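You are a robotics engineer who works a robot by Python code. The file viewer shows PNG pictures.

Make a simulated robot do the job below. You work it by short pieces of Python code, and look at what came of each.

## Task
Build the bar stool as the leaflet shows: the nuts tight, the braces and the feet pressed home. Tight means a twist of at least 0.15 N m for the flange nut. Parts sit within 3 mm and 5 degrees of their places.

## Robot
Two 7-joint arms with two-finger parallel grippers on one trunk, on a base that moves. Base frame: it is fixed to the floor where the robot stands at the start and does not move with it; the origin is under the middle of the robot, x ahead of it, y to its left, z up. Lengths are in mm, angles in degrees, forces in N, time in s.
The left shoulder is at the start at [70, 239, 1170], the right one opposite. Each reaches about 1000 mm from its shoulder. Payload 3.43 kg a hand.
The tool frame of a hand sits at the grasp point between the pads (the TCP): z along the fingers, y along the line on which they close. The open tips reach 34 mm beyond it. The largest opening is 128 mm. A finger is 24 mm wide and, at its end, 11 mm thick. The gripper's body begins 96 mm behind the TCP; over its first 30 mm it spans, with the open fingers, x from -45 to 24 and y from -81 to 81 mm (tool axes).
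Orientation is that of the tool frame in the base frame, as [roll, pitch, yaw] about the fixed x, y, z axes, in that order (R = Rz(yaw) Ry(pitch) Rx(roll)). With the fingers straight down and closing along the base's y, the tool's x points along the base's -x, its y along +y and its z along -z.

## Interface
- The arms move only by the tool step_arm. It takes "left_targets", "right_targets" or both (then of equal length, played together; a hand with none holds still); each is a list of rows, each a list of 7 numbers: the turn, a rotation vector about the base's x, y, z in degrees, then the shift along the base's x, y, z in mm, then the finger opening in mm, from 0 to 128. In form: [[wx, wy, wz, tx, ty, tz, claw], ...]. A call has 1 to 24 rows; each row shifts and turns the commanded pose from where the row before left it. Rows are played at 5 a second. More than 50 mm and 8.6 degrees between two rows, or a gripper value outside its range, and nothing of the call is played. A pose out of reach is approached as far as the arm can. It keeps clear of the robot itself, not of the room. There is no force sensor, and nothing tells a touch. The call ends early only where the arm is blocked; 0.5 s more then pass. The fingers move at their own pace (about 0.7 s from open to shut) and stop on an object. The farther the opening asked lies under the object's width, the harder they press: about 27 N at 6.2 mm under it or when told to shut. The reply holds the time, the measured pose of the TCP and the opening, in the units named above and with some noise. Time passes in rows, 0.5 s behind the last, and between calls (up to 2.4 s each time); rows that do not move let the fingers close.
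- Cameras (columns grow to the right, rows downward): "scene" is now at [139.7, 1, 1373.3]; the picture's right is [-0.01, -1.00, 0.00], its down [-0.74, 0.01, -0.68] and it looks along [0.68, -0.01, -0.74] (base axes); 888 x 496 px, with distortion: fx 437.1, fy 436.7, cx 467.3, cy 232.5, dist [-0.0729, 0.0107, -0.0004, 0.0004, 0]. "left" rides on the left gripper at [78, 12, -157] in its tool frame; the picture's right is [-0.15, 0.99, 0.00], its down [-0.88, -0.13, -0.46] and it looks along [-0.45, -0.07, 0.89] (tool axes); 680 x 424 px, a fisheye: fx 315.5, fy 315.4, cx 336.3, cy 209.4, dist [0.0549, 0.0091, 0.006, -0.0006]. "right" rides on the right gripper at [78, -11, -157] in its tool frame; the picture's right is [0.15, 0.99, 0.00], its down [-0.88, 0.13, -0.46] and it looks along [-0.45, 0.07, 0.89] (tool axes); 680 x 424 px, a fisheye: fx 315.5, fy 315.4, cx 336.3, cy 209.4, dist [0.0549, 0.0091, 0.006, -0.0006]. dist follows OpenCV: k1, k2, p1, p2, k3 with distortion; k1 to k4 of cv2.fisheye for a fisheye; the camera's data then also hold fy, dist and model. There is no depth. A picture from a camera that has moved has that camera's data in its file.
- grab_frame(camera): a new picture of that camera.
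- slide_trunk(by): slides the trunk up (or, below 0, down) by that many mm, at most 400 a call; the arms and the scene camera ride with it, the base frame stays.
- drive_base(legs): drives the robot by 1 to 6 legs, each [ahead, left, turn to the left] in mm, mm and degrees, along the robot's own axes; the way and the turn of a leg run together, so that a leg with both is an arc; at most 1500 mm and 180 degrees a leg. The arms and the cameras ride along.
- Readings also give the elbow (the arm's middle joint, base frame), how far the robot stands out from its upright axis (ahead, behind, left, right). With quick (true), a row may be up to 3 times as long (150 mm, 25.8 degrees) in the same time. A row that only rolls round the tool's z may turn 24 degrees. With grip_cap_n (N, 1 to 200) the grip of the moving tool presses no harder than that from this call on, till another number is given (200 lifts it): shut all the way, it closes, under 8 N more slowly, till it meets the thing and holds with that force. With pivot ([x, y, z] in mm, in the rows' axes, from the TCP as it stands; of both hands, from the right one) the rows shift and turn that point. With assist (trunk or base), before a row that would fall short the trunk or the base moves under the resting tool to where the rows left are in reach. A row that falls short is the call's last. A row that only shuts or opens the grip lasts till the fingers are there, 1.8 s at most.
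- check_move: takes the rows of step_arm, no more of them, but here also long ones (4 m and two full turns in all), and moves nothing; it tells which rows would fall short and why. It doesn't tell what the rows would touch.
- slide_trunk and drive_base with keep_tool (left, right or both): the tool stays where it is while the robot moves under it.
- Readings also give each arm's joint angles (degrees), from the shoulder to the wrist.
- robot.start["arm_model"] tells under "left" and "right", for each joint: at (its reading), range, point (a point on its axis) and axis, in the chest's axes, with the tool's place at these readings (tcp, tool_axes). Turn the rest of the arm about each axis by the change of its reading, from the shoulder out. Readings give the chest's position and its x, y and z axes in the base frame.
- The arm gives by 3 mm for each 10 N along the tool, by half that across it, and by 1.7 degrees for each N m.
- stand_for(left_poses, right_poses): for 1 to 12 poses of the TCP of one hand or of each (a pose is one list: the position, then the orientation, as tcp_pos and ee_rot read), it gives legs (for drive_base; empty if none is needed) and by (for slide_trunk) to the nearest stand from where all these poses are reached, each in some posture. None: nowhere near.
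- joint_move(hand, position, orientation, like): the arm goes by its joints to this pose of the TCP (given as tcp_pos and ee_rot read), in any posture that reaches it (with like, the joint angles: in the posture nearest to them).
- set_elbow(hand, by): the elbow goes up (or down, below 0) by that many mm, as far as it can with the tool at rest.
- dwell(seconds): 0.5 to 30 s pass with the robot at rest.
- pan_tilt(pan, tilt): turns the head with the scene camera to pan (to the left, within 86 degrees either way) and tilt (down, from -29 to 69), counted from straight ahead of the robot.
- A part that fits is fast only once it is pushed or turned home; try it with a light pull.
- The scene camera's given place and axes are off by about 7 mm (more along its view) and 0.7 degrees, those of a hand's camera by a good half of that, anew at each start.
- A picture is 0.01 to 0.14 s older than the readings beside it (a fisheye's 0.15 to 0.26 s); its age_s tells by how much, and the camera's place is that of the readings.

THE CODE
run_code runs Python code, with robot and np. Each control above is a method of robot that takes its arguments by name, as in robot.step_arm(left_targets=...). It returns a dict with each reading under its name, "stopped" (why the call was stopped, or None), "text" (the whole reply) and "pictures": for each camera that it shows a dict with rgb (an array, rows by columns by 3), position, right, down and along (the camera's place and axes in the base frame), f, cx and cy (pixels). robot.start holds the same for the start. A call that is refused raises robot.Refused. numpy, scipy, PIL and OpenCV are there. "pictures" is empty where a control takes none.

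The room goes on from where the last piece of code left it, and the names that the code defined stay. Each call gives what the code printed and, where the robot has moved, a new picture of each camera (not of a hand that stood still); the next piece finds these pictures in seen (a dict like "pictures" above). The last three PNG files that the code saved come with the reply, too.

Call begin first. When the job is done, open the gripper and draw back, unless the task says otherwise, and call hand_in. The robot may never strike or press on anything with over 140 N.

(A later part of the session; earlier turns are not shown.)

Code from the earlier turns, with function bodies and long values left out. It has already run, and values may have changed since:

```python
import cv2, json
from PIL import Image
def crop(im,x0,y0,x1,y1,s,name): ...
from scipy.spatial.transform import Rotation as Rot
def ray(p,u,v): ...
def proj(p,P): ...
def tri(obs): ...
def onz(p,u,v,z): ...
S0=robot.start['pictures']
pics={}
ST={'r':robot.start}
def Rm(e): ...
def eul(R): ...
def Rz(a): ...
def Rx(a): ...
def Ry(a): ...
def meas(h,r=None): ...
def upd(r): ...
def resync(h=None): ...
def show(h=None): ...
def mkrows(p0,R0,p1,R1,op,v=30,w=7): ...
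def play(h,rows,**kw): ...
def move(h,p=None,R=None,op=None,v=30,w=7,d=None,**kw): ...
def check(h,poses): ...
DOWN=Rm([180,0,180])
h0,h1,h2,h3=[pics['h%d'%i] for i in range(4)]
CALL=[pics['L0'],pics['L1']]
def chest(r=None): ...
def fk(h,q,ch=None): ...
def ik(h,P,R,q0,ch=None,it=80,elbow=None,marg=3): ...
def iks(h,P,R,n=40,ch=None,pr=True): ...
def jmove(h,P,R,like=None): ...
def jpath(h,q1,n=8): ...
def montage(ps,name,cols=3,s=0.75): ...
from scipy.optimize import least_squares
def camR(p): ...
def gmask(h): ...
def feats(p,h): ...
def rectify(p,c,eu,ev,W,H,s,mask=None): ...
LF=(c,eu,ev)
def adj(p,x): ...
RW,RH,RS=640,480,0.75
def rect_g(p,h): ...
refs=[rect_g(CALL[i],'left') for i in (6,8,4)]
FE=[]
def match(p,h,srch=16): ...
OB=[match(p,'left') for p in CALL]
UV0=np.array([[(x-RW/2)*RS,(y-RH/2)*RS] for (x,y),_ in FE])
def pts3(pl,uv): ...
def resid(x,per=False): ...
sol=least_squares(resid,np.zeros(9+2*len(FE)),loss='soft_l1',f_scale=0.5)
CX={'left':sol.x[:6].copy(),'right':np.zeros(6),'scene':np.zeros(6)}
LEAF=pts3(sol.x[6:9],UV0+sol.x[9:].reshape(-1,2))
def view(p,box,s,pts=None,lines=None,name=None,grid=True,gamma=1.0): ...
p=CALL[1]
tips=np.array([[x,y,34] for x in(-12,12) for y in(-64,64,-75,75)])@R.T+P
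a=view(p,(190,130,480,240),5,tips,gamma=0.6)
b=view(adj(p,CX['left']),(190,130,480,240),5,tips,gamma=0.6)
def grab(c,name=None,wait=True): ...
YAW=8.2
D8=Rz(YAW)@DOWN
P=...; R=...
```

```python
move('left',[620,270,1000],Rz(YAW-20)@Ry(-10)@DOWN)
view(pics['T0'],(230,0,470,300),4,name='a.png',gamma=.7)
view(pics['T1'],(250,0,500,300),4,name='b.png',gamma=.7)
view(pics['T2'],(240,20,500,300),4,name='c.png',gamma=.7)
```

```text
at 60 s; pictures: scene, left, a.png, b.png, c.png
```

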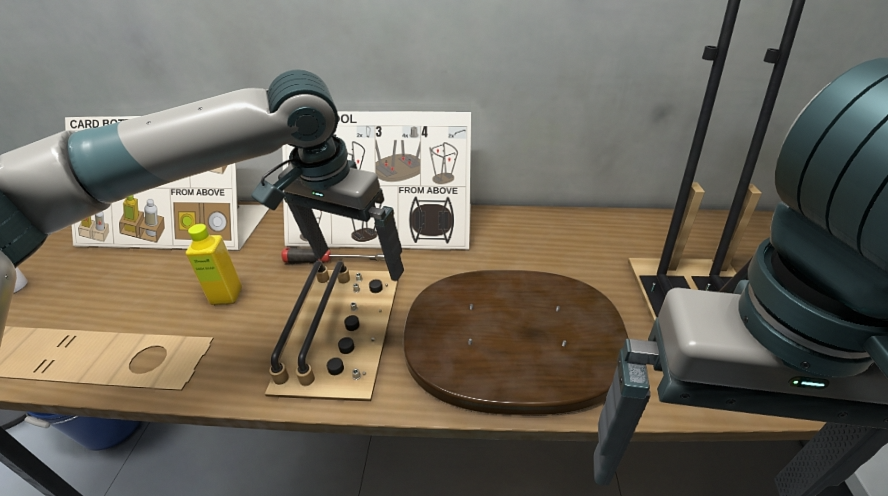

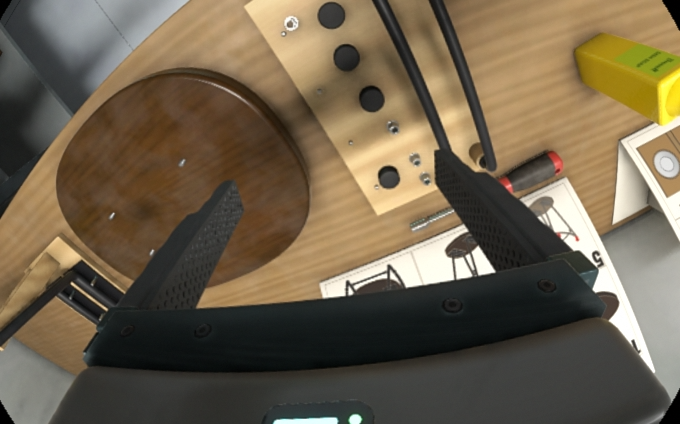

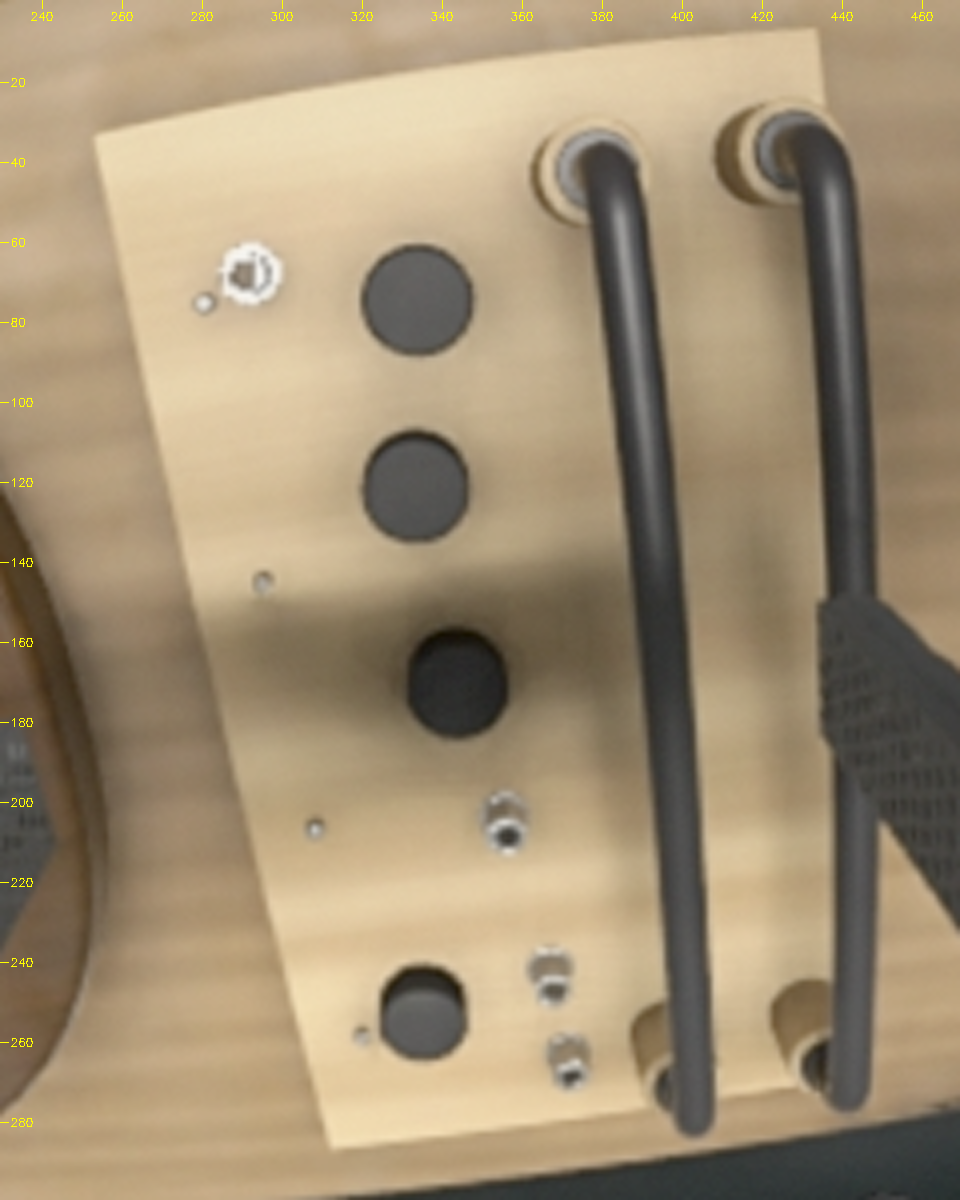

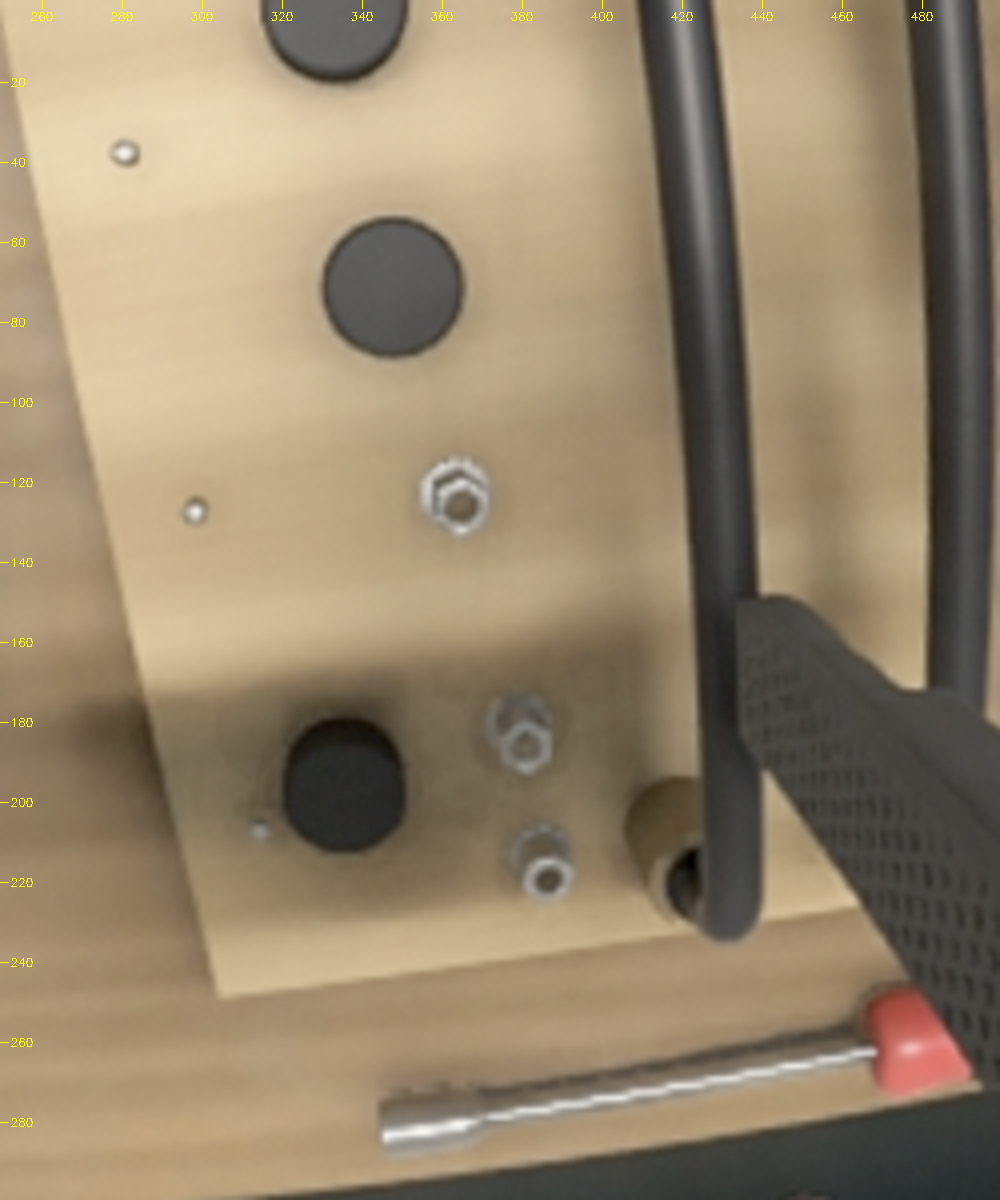

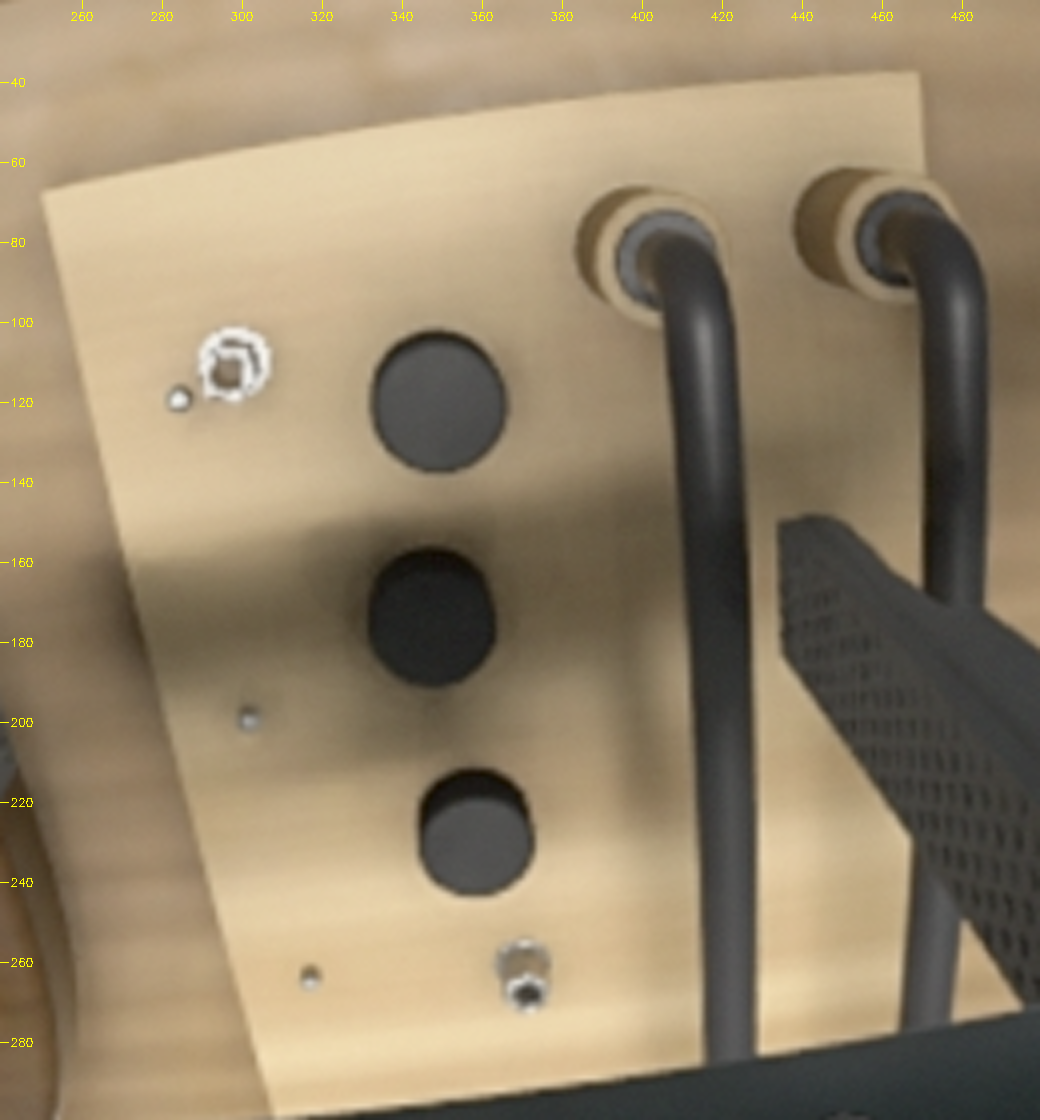

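```python
T0,T1,T2,T3=[pics['T%d'%i] for i in range(4)]
def T(name,*obs):
    X,e=tri(obs);print(name,X.round(1),e);return X
T('trayNR',(T0,253.3,33),(T2,250.3,67),(T3,138,36.5))
T('trayFR',(T0,312,286.5),(T1,304,248.8),(T3,427,222))
T('pin2',(T0,295.3,145),(T1,280.7,37.5),(T2,302,199))
T('pin3',(T0,308.3,206.5),(T1,298.4,127),(T2,317,264))
NUT=[T('nutA',(T0,290.3,68),(T2,296.3,112.5),(T3,203.5,35.5)),
T('nutB',(T0,356.3,208.3),(T1,364.5,125.7),(T2,371.3,267.7)),
T('nutC',(T0,367.7,246.7),(T1,381,186)),
T('nutD',(T0,372,267.5),(T1,386.5,219))]
T('footA',(T0,333.7,75),(T2,349.3,121.3))
T('footC',(T0,344,172),(T1,347.7,71.3),(T2,358.7,231))
T('footD',(T0,335.5,254.7),(T1,335.5,199))
T('cup1',(T0,378.5,42),(T2,405.5,84))
T('cup2',(T0,427.5,37.5),(T2,465,79))
T('socket end',(T1,344.7,281),(pics['L0'] and adj(pics['L0'],CX['left']),296,52))
for n,P,R in [('S0',[620,100,960],D8),('S1',[700,60,930],D8),('S2',[640,0,930],Rz(YAW-35)@Ry(-10)@DOWN),('S3',[690,-40,980],Rz(YAW-60)@Ry(-35)@DOWN)]:
    check('left',[(P,R)])
```

```text
trayNR [500.7 227.5 802.7] [[-1.0, 0.5], [0.6, 0.7], [-0.7, -1.4]]
trayFR [795.8 271.5 805.6] [[-0.1, 0.0], [0.5, 0.2], [-0.4, 0.0]]
pin2 [610.6 263.1 808.8] [[-0.8, -0.1], [0.0, 0.1], [0.8, 0.1]]
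pin3 [679.3 273.1 809.4] [[-0.5, 0.1], [-0.3, 0.0], [0.8, -0.1]]
nutA [535.9 263.  814.4] [[-0.7, 0.6], [0.6, 0.1], [-0.5, -0.9]]
nutB [676.8 324.  819.7] [[-0.7, 0.0], [0.1, 0.1], [0.6, -0.1]]
nutC [726.8 338.7 817.7] [[-0.1, -0.0], [0.0, 0.0]]
nutD [759.5 345.7 814.1] [[0.0, 0.0], [-0.1, -0.0]]
footA [543.  302.6 815.4] [[-0.4, 0.1], [0.5, -0.1]]
footC [636.7 311.3 819.3] [[-0.6, 0.2], [-0.2, -0.0], [0.7, -0.2]]
footD [739.8 301.9 814. ] [[-0.3, 0.0], [0.4, 0.0]]
cup1 [513.4 341.5 826.5] [[-0.3, 0.2], [0.3, -0.2]]
cup2 [507.4 383.9 829.9] [[0.0, -0.1], [-0.1, 0.1]]
socket end [829.2 309.5 814.9] [[-0.0, 1.1], [-0.1, -0.9]]
every row is in reach
every row is in reach
every row is in reach
every row is in reach
at 60 s; pictures: scene
```

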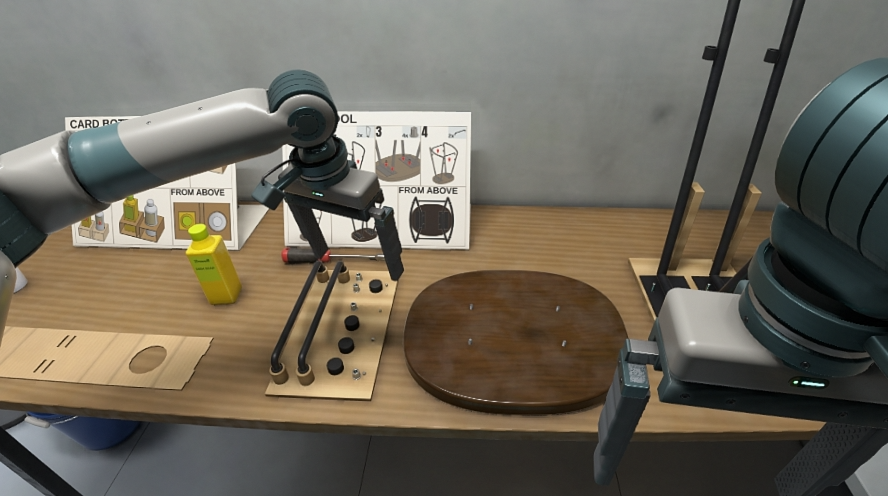

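```python
for n,P,R in [('S0',[620,100,960],D8),('S1',[720,40,910],D8),('S2',[640,0,910],Rz(YAW-35)@Ry(-15)@DOWN),('S3',[690,-60,960],Rz(YAW-70)@Ry(-40)@DOWN)]:
    r=move('left',P,R);grab('left',n);show('left')
montage([pics['S%d'%i] for i in range(4)],'a.png',2,1.2)
```

```text
left [618.3, 98.6, 959.6] [-180.0, -0.3, -172.0] op 128.0 J [89.7, 26.8, -85.7, 96.5, 90.1, -94.0, 77.7] elb [468.7, 404.8, 1175.6]
t 62.0 chest [4.3, 1.5, 1174.1] base [4.1, 0.9, -0.0] stopped None
left [719.1, 37.3, 910.7] [-180.0, -0.2, -172.0] op 128.0 J [86.2, 11.9, -86.8, 67.1, 85.6, -90.6, 63.0] elb [496.6, 295.7, 1147.2]
t 64.5 chest [4.2, 0.2, 1174.7] base [4.1, 0.9, -0.0] stopped None
left [639.9, -0.0, 908.6] [-179.9, 15.1, 153.2] op 128.0 J [86.5, 19.7, -90.2, 98.3, 74.5, -79.6, 52.9] elb [481.4, 353.5, 1147.7]
t 66.8 chest [5.0, -0.9, 1171.7] base [4.1, 0.9, -0.0] stopped None
left [691.7, -59.5, 960.2] [-179.9, 39.9, 118.1] op 128.0 J [82.4, 23.6, -83.5, 94.7, 76.4, -54.5, 10.5] elb [473.5, 381.5, 1124.1]
t 69.2 chest [4.9, -0.5, 1173.2] base [4.1, 0.9, -0.0] stopped None
at 69 s; pictures: scene, left, a.png
```

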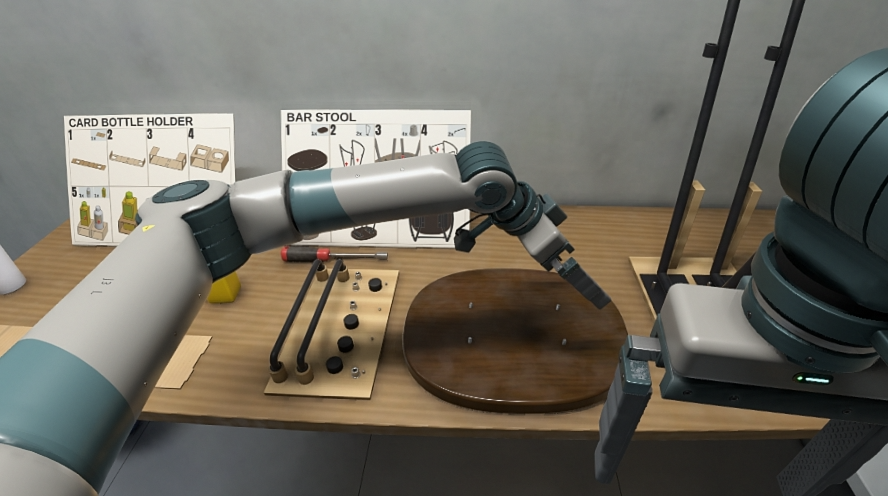

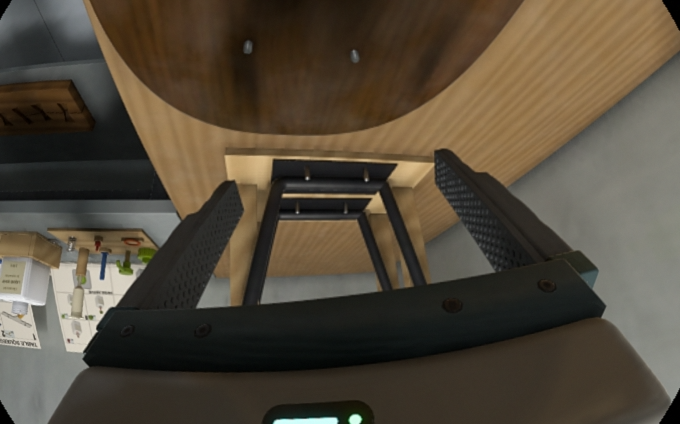

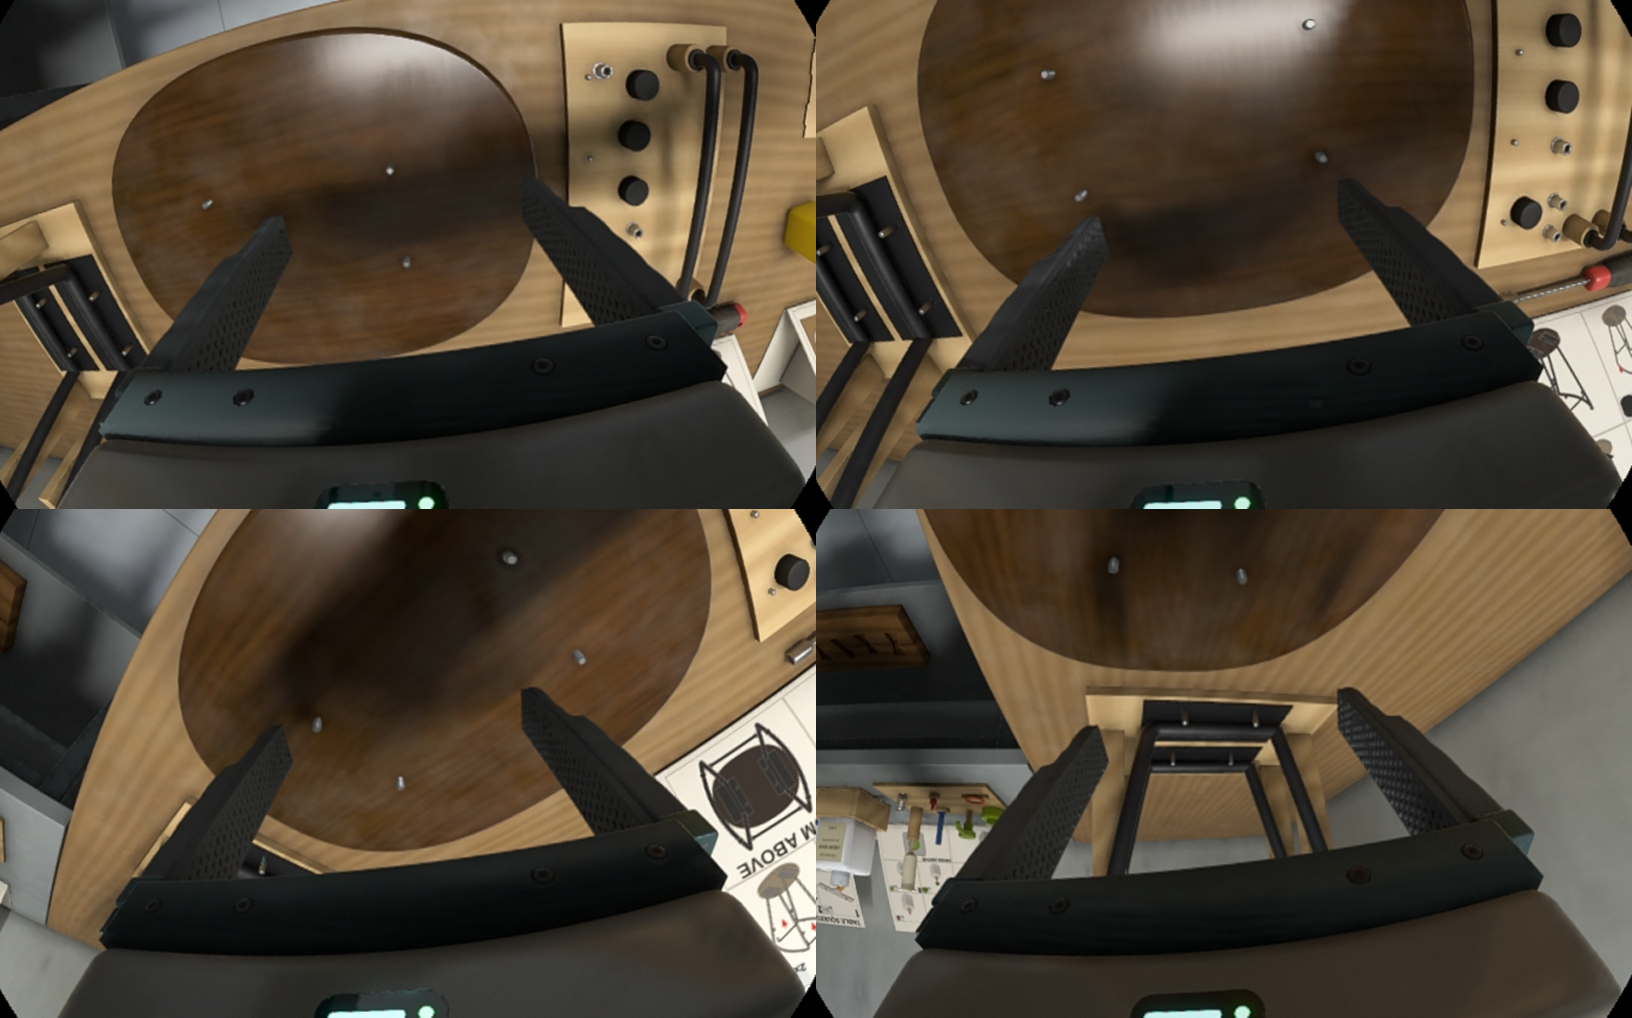

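```python
def zooms(items,name,half=14,s=12,cols=4,pts=None,lines=None,gamma=.7):
    ims=[]
    for p,c in items:
        uv=proj(p,c)[0] if len(c)==3 else np.array(c)
        u,v=np.round(uv).astype(int)
        H,W=p['rgb'].shape[:2]
        u=min(max(u,half),W-half);v=min(max(v,half),H-half)
        ims.append(view(p,(u-half,v-half,u+half,v+half),s,pts,lines,gamma=gamma))
    montage(ims,name,cols,1)
P0,P1,P2,P3=[pics['S%d'%i] for i in range(4)]
zooms([(P0,(325,142)),(P0,(339,218)),(P0,(173,170)),(P1,(411,20)),(P1,(421,131)),(P1,(193,62)),(P1,(221,163)),(P2,(425,41)),(P2,(483,123)),(P2,(264,180)),(P2,(334,228)),(P3,(248,47)),(P3,(355,56))],'a.png')
view(P3,(215,135,445,310),6,name='b.png',gamma=.55)
view(P1,(0,80,140,340),5,name='c.png',gamma=.55)
```

```text
at 69 s; pictures: a.png, b.png, c.png
```

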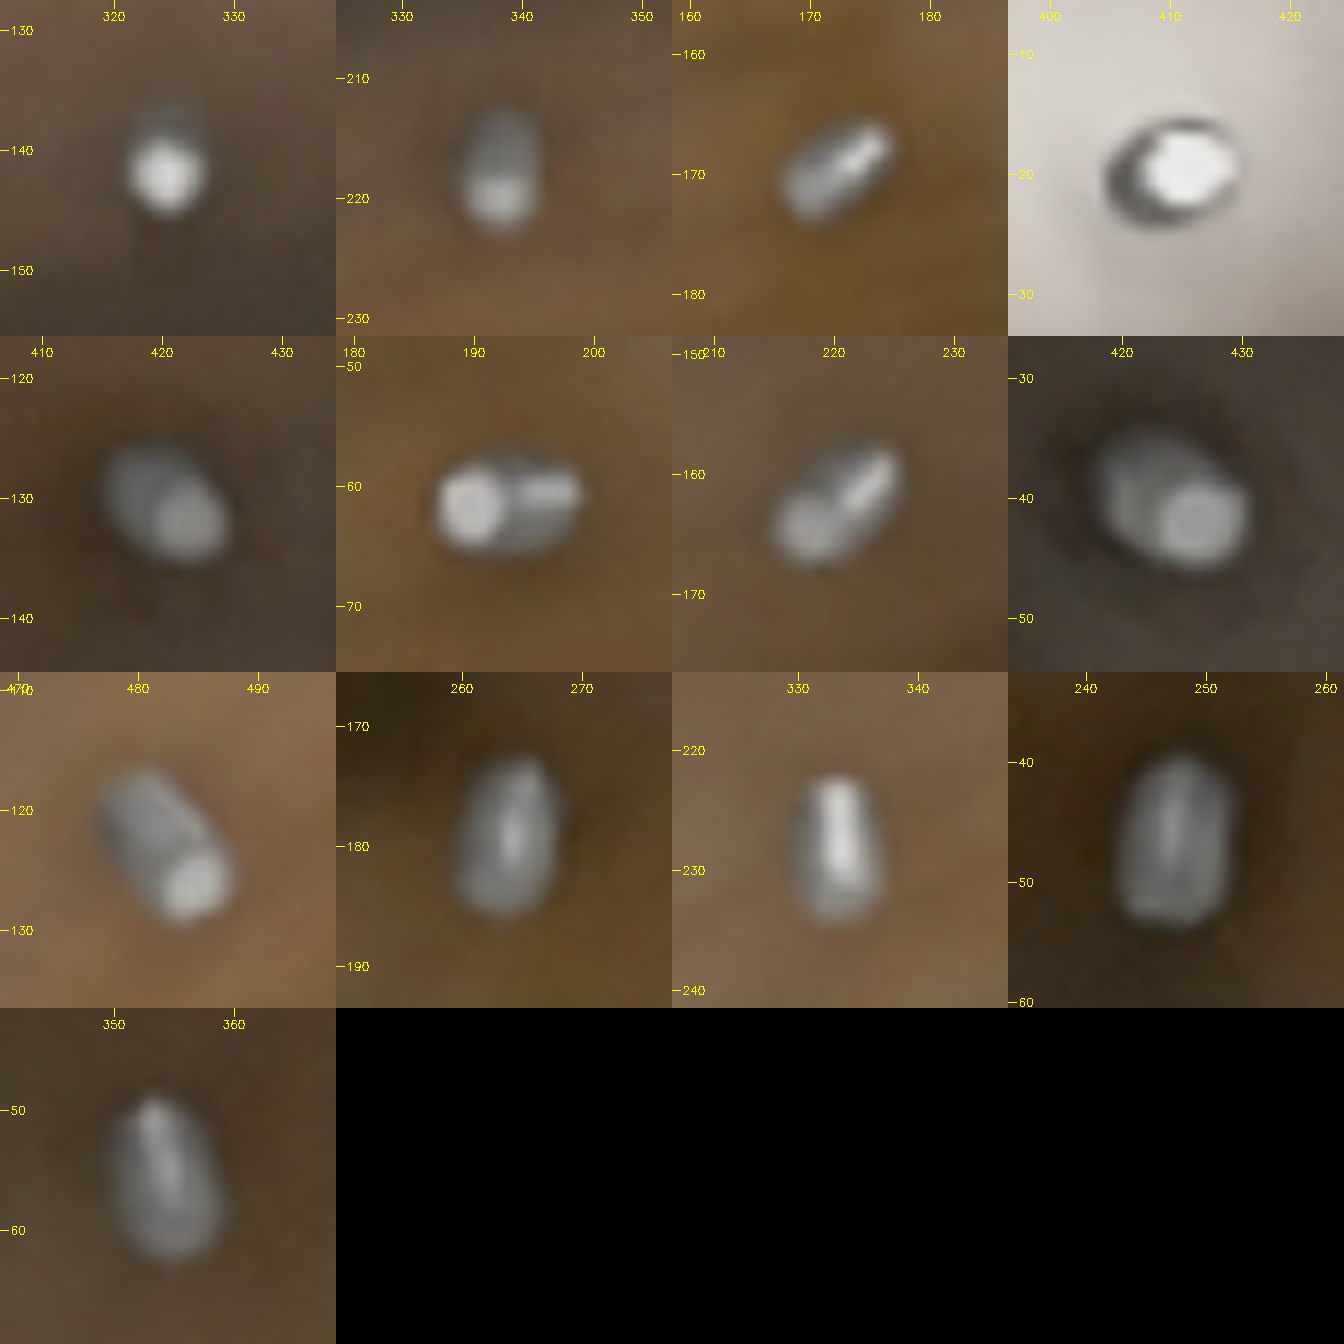

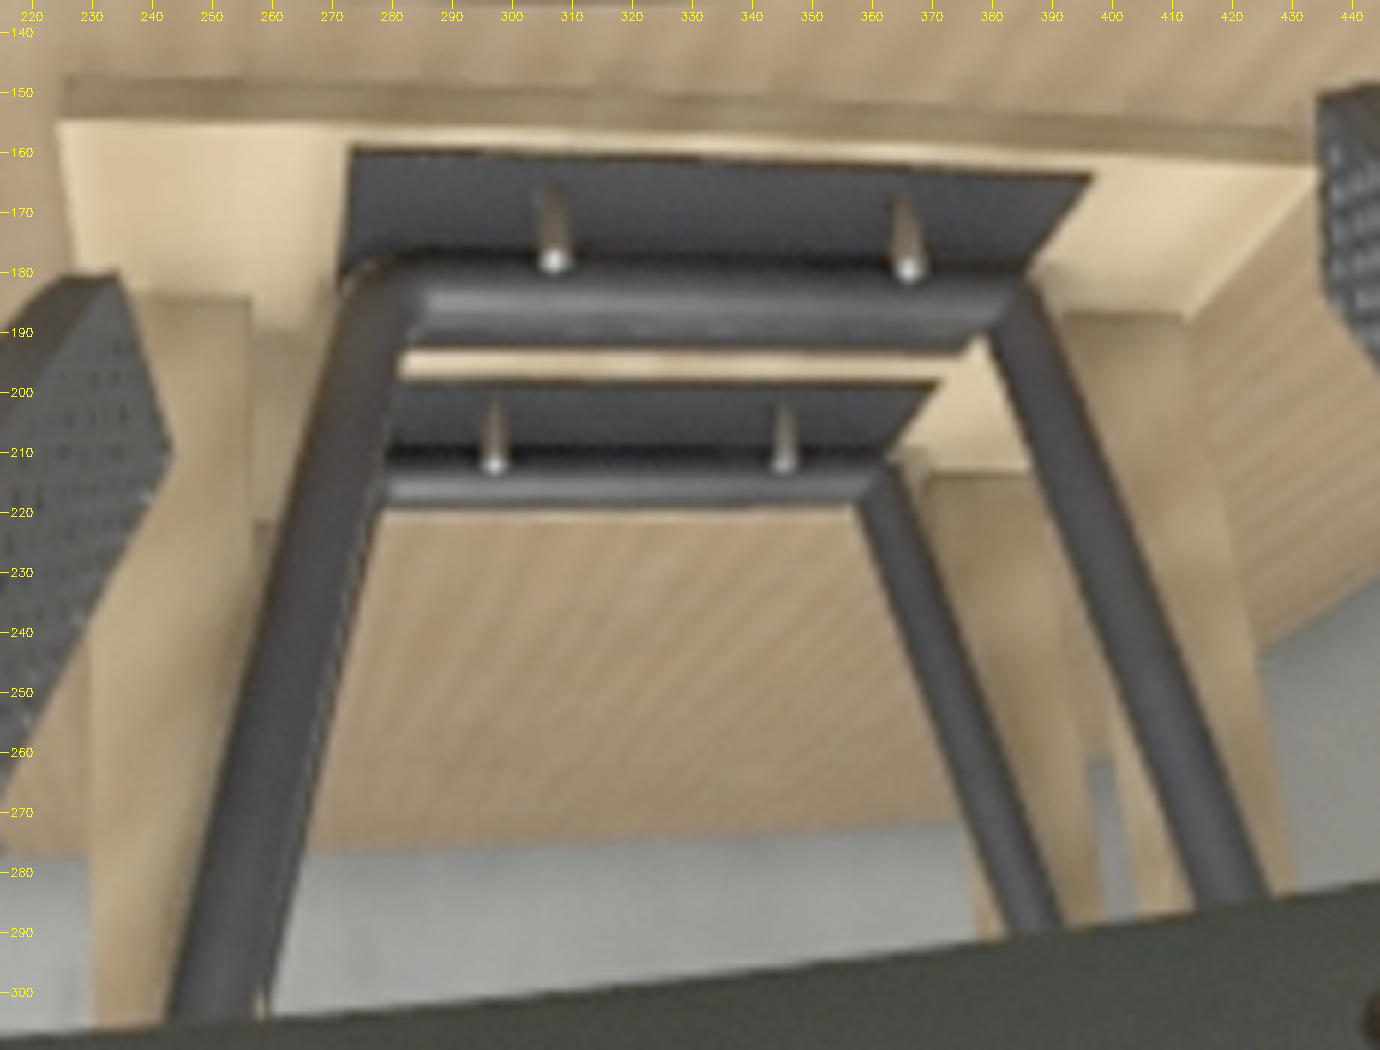

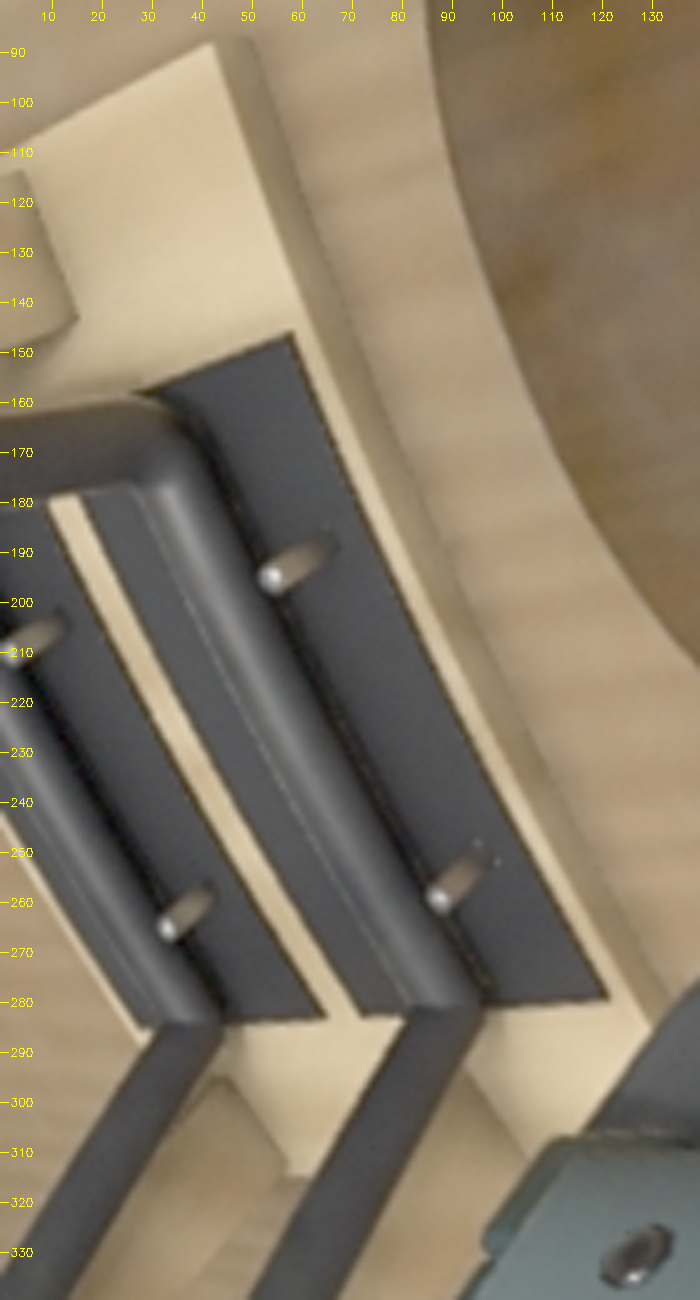

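```python
STUD={}
STUD['LN']=T('LN',(P0,324.3,142),(P1,411.5,19.5),(P2,426.3,42))
STUD['LF']=T('LF',(P0,338.2,220.3),(P1,422.3,132),(P2,484.7,126.3))
STUD['RN']=T('RN',(P0,170,171.3),(P1,189.7,61.7),(P2,263.3,183.7),(P3,247,51))
STUD['RF']=T('RF',(P1,218.2,164.5),(P2,333.3,232),(P3,355.3,59.7))
for a,b in[('LN','LF'),('RN','RF'),('LN','RN'),('LF','RF')]:
    d=STUD[b]-STUD[a];print(a,b,np.linalg.norm(d).round(1),np.degrees(np.arctan2(d[1],d[0])).round(1))
T('RNbase',(P0,174,167.7),(P1,195.5,61.7),(P2,264.5,176),(P3,247.7,43.3))
T('rackpin1N',(P1,53.7,195.3),(P3,307,178.3))
T('rackpin1F',(P1,87.3,259.3),(P3,366,179.7))
T('rackpin2N',(P1,1.5,210),(P3,297,212))
T('rackpin2F',(P1,33.2,265.3),(P3,345.3,212))
T('plateN',(P1,58,146),(P3,272.7,159))
T('plateF',(P1,121.5,279.3),(P3,397,163.5))
T('plateFo',(P1,71.5,282.5),(P3,374.5,194))
T('plate2F',(P1,65,283),(P3,371.8,198))
T('rackN',(P1,42.3,88),(P3,224,155))
for n,P,R in [('F0',[660,0,1050],Rz(YAW-80)@Ry(-70)@DOWN),('F1',[700,60,1250],Rz(YAW-80)@Ry(-90)@DOWN)]:
    check('left',[(P,R)])
```

```text
LN [614.8  90.8 840.5] [[-0.2, -0.1], [-1.0, -0.1], [1.3, -0.4]]
LF [693.2 102.2 840.7] [[-0.3, -0.7], [-1.1, 0.1], [1.6, 0.1]]
RN [638.1 -62.7 841.1] [[-0.4, 0.8], [-1.5, 1.4], [0.5, 1.0], [-2.6, -3.2]]
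RF [716.6 -51.4 840.4] [[-1.5, 1.2], [0.9, 1.3], [-1.9, -2.8]]
LN LF 79.3 8.3
RN RF 79.3 8.2
LN RN 155.2 -81.4
LF RF 155.4 -81.4
RNbase [638.1 -63.2 830.7] [[-0.3, 0.8], [-2.0, 1.0], [0.6, 1.1], [-2.3, -3.6]]
rackpin1N [ 736.5 -235.5  841.8] [[0.4, 0.7], [-0.6, 0.1]]
rackpin1F [ 811.  -223.5  842.3] [[0.3, 0.5], [-0.4, 0.0]]
rackpin2N [ 751.8 -339.4  841.3] [[0.5, 0.7], [-0.6, 0.1]]
rackpin2F [ 826.5 -327.   842.1] [[0.3, 0.4], [-0.3, 0.0]]
plateN [ 691.9 -223.7  827. ] [[0.4, 0.8], [-0.7, 0.1]]
plateF [ 853.  -207.9  821.5] [[0.2, 0.4], [-0.3, -0.0]]
plateFo [ 867.  -299.   820.9] [[0.3, 0.5], [-0.5, 0.0]]
plate2F [ 868.3 -311.3  821.9] [[0.4, 0.6], [-0.5, 0.0]]
rackN [ 635.7 -226.   826.3] [[0.4, 0.8], [-0.7, 0.2]]
every row is in reach
every row is in reach
at 69 s; pictures: scene
```

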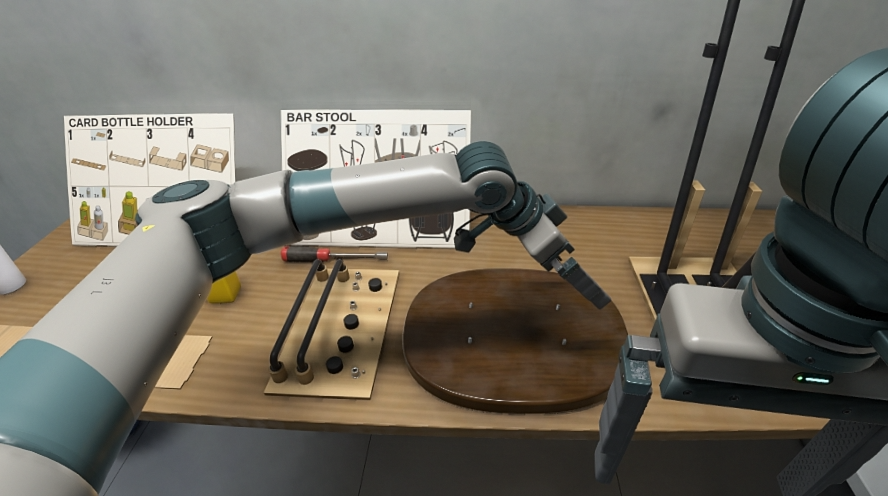

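```python
for n,P,R in [('F0',[660,0,1050],Rz(YAW-80)@Ry(-70)@DOWN),('F1',[700,60,1250],Rz(YAW-80)@Ry(-90)@DOWN)]:
    r=move('left',P,R);grab('left',n);show('left')
montage([pics['F0'],pics['F1']],'a.png',2,1.2)
check('right',[([300,-330,1080],DOWN)])
o=iks('right',[330,-300,1100],Rz(0)@Ry(-70)@DOWN)
```

```text
left [661.5, -0.7, 1052.2] [179.2, 70.2, 107.3] op 128.0 J [71.1, 39.5, -69.2, 105.3, 95.3, -33.0, -18.5] elb [405.7, 490.4, 1073.4]
t 72.0 chest [4.1, -0.1, 1172.4] base [4.1, 0.9, -0.0] stopped None
left [698.7, 59.7, 1251.0] [145.9, 89.8, 73.9] op 128.0 J [72.4, 39.2, -49.3, 97.7, 116.6, -36.6, -32.4] elb [409.9, 492.3, 1089.8]
t 74.6 chest [4.8, -0.6, 1174.9] base [4.1, 0.9, -0.0] stopped None
right hand would fall short: row 1 (row 1: joint 4 at its end (1 is at the shoulder); short by 196.0 mm and 0.0 degrees; the last pose is in reach with the trunk moved by -50.0 mm; with assist the robot looks for a place from which the rows are in reach)
at 75 s; pictures: scene, left, a.png
```

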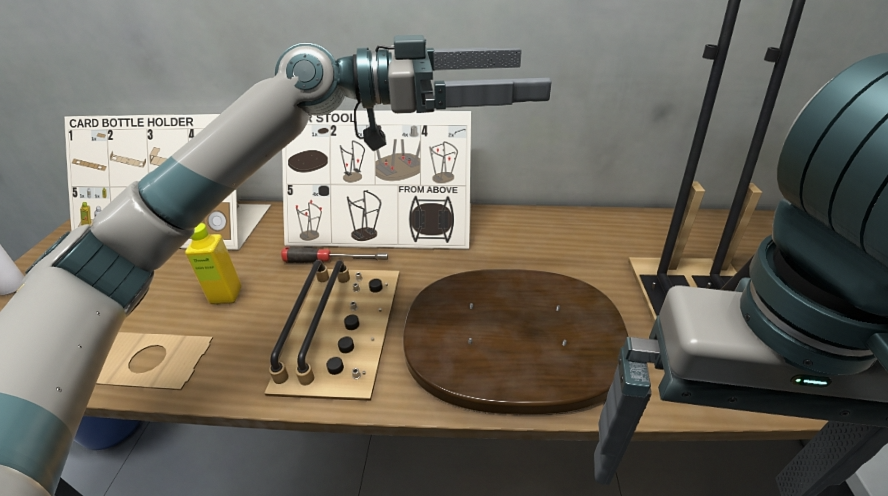

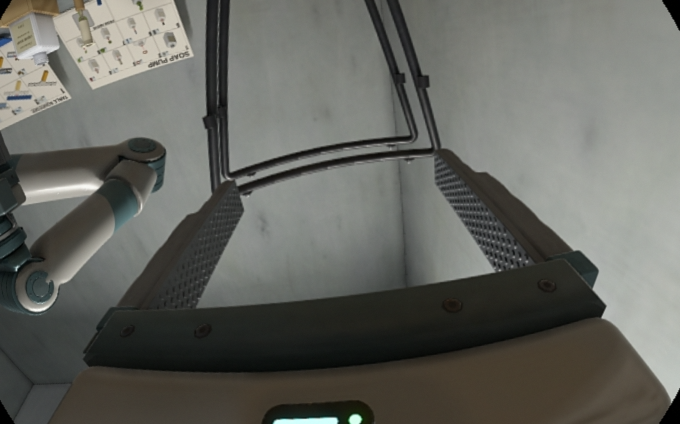

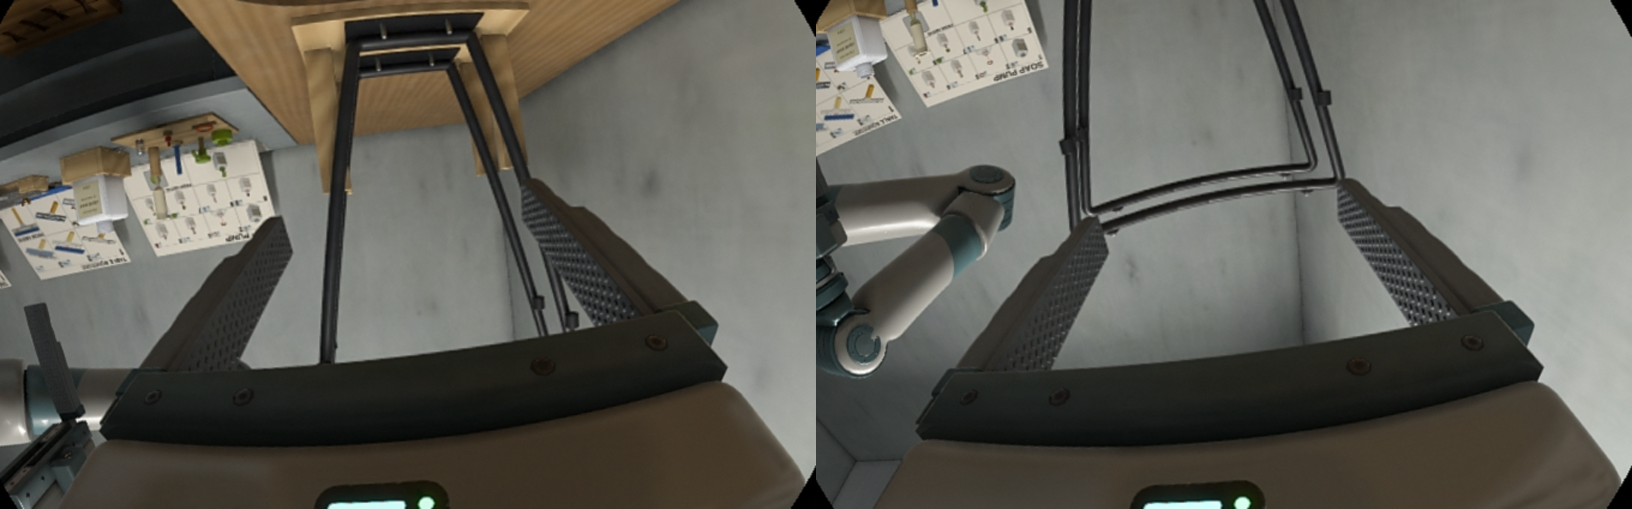

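```python
sc=grab('scene','sc0')
zooms([(sc,STUD[k]) for k in STUD],'a.png',pts=np.array(list(STUD.values())))
view(pics['F1'],(190,50,460,215),5,name='b.png',gamma=.7)
raws=[S0['scene'],h1,h3]
obs=[match(p,'scene',srch=24) for p in raws];print([len(o) for o in obs])
for p,o in zip(raws,obs):
    if o: ks=list(o);d=proj(p,LEAF[ks])-np.array([o[k] for k in ks]);print(d.mean(0),d.std(0))
```

```text
[98, 99, 99]
[0.7274183 3.973232 ] [0.17772752 0.24240247]
[-0.05220992  5.67843566] [0.32617532 0.32276828]
[-1.30361736  5.45655771] [0.46859585 0.34786423]
at 75 s; pictures: scene, a.png, b.png
```

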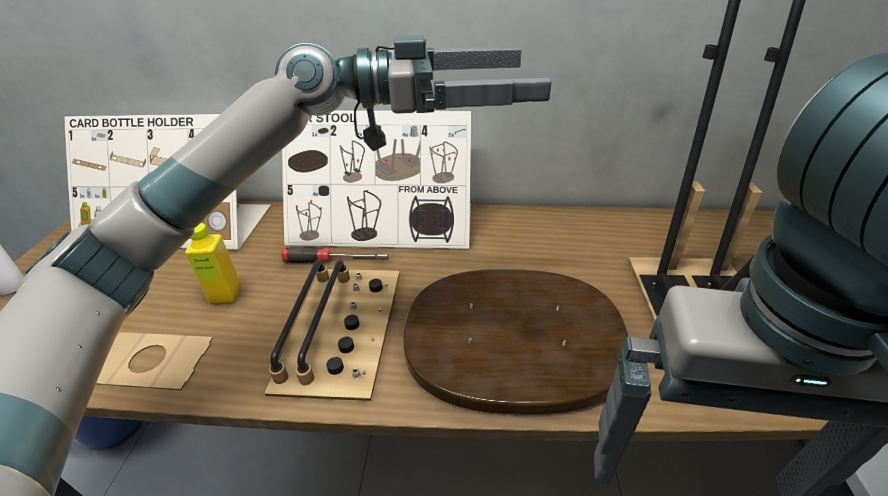

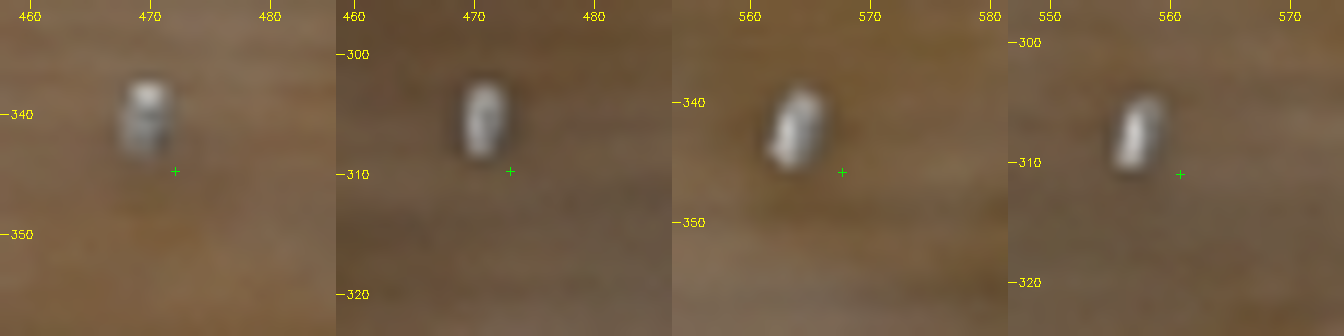

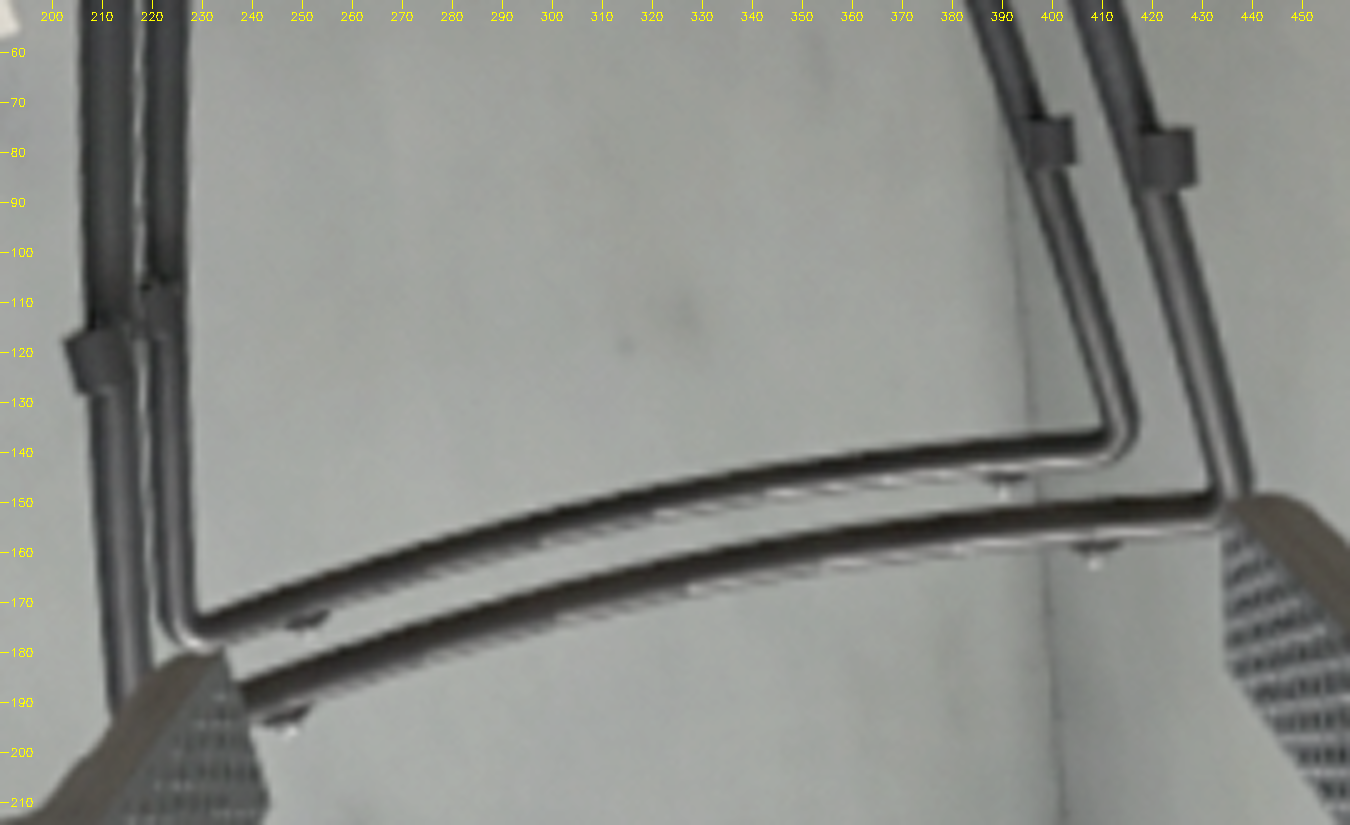

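```python
raws=[S0['scene'],h1,h3,sc]
obs=[match(p,'scene',srch=24) for p in raws]
extra=[(sc,STUD['LN'],(469.8,338.3)),(sc,STUD['LF'],(471,303.7)),(sc,STUD['RN'],(564.3,340.2)),(sc,STUD['RF'],(557.8,305.7))]
def rs(x):
    o=[]
    for p,ob in zip(raws,obs):
        ks=list(ob);o.append((proj(adj(p,x),LEAF[ks])-np.array([ob[k] for k in ks])).ravel()*0.3)
    for p,X,uv in extra: o.append(proj(adj(p,x),X)[0]-uv)
    return np.r_[np.concatenate(o),x[3:]*0.1]
s2=least_squares(rs,np.zeros(6),loss='soft_l1');print(s2.x.round(2),rs(s2.x)[-11:].round(1))
CX['scene']=s2.x.copy()
H0,H1,H3=[adj(p,CX['scene']) for p in (h0,h1,h3)];F0,F1=pics['F0'],pics['F1']
def c3(x,y): return (440+(x+.5)/4-.5,20+(y+.5)/4-.5)
def c0(x,y): return (330+(x+.5)/5-.5,110+(y+.5)/5-.5)
T('pin1N',(H3,*c3(766,105)),(H0,*c0(771,150)),(F1,247.7,196.5))
T('pin1F',(H3,*c3(264,70)),(H0,*c0(216,105)),(F1,408.7,162.5))
T('pin2N',(H3,*c3(1022,106)),(H0,*c0(1055,136)),(F1,251.3,177))
T('pin2F',(H3,*c3(466,70)),(H0,*c0(461,96)),(F1,390.5,148.5))
T('sock1F',(H3,*c3(136,424)),(F1,423,81))
T('sock2F',(H3,*c3(332,406)),(H0,*c0(338,490)),(F1,399.7,77.7))
T('corner1F',(H3,*c3(180,112)),(H0,*c0(120,152)),(F1,434,151))
T('corner2N',(H3,*c3(1095,175)),(H0,*c0(1130,212)),(F1,227,175.5))
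```

```text
[-0.73  0.18 -0.07  0.53 -1.82 -8.39] [ 0.4  0.5  0.2  0.6  0.1 -0.3  0.1 -0.   0.1 -0.2 -0.8]
pin1N [ 634.2 -360.8 1394.1] [[-0.4, -0.9], [-0.3, -0.9], [-0.6, -1.0]]
pin1F [ 950.8 -313.8 1394.1] [[-0.4, -0.4], [-0.2, -0.7], [-0.5, -1.0]]
pin2N [ 649.2 -469.5 1394.3] [[-0.1, -0.5], [-0.3, -0.7], [-0.4, -0.6]]
pin2F [ 966.  -421.7 1394.4] [[-0.2, -0.5], [-0.3, -0.5], [-0.4, -0.8]]
sock1F [ 961.4 -258.6 1234.2] [[-0.2, -0.6], [-0.3, -0.6]]
sock2F [ 976.9 -367.1 1234.1] [[-0.0, -0.2], [-0.2, -0.4], [-0.3, -0.5]]
corner1F [ 995.6 -288.8 1374.3] [[-0.2, -0.4], [-0.2, -0.3], [-0.3, -0.6]]
corner2N [ 600.3 -458.6 1375.5] [[-0.5, 0.7], [0.5, 0.1], [0.3, 0.4]]
at 75 s; pictures: none, as the robot has not moved
```

```python
r=move('left',[600,280,1120],Rz(YAW-30)@Ry(-30)@DOWN);show('left')
upd(robot.pan_tilt(pan=-15,tilt=35))
for i,b in enumerate([140,140]):
    r=upd(robot.slide_trunk(by=b));show();grab('scene','up%d'%i)
resync()
print(r['text'])
montage([pics['up0']],'a.png',1,1.5)
```

```text
left [601.6, 280.9, 1121.3] [179.9, 30.1, 158.0] op 128.0 J [99.0, 60.0, -77.2, 119.7, 85.2, -82.1, 38.8] elb [308.4, 593.2, 1227.6]
t 78.5 chest [3.5, 0.9, 1185.1] base [4.1, 0.9, -0.0] stopped None
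left [601.6, 281.7, 1259.4] [179.9, 30.0, 158.0] op 128.0 J [102.4, 59.9, -79.7, 119.0, 86.9, -81.6, 38.6] elb [305.2, 594.7, 1372.4]
right [319.6, -130.2, 1238.4] [179.9, 0.1, 179.8] op 128.0 J [107.6, 33.4, -71.3, 143.8, -58.8, 94.1, -65.9] elb [422.3, -450.1, 1436.2]
t 82.1 chest [5.7, 1.7, 1312.1] base [4.1, 0.9, -0.0] stopped None
left [599.6, 282.4, 1399.4] [179.8, 30.1, 158.0] op 128.0 J [101.8, 60.0, -79.4, 119.2, 86.5, -81.6, 38.7] elb [304.6, 595.7, 1509.7]
right [319.2, -132.3, 1377.8] [179.9, 0.2, 179.8] op 128.0 J [107.2, 33.4, -71.4, 144.2, -59.1, 94.0, -65.6] elb [425.6, -447.6, 1576.1]
t 85.0 chest [6.0, 1.3, 1453.6] base [4.1, 0.9, -0.0] stopped None
clock: 85.0
left_tcp_pos: [599.6, 282.4, 1399.4]
left_ee_rot: [179.8, 30.1, 158.0]
left_opening: 128.0
left_joint angles: [101.8, 60.0, -79.4, 119.2, 86.5, -81.6, 38.7]
left_elbow: [304.6, 595.7, 1509.7]
right_tcp_pos: [319.2, -132.3, 1377.8]
right_ee_rot: [179.9, 0.2, 179.8]
right_opening: 128.0
right_joint angles: [107.2, 33.4, -71.4, 144.2, -59.1, 94.0, -65.6]
right_elbow: [425.6, -447.6, 1576.1]
trunk travel left (down, up): [-935.0, 5.0]
robot x, y, heading: [4.1, 0.9, -0.0]
stands out: [654.0, 299.0, 672.0, 525.0]
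chest position: [6.0, 1.3, 1453.6]
chest axes: [[1.0, 0.0, -0.0035], [0.0, 1.0, -0.0007], [0.0035, 0.0007, 1.0]]
head pan, tilt: [-14.9, 35.0]
at 86 s; pictures: scene, right, left, a.png
```

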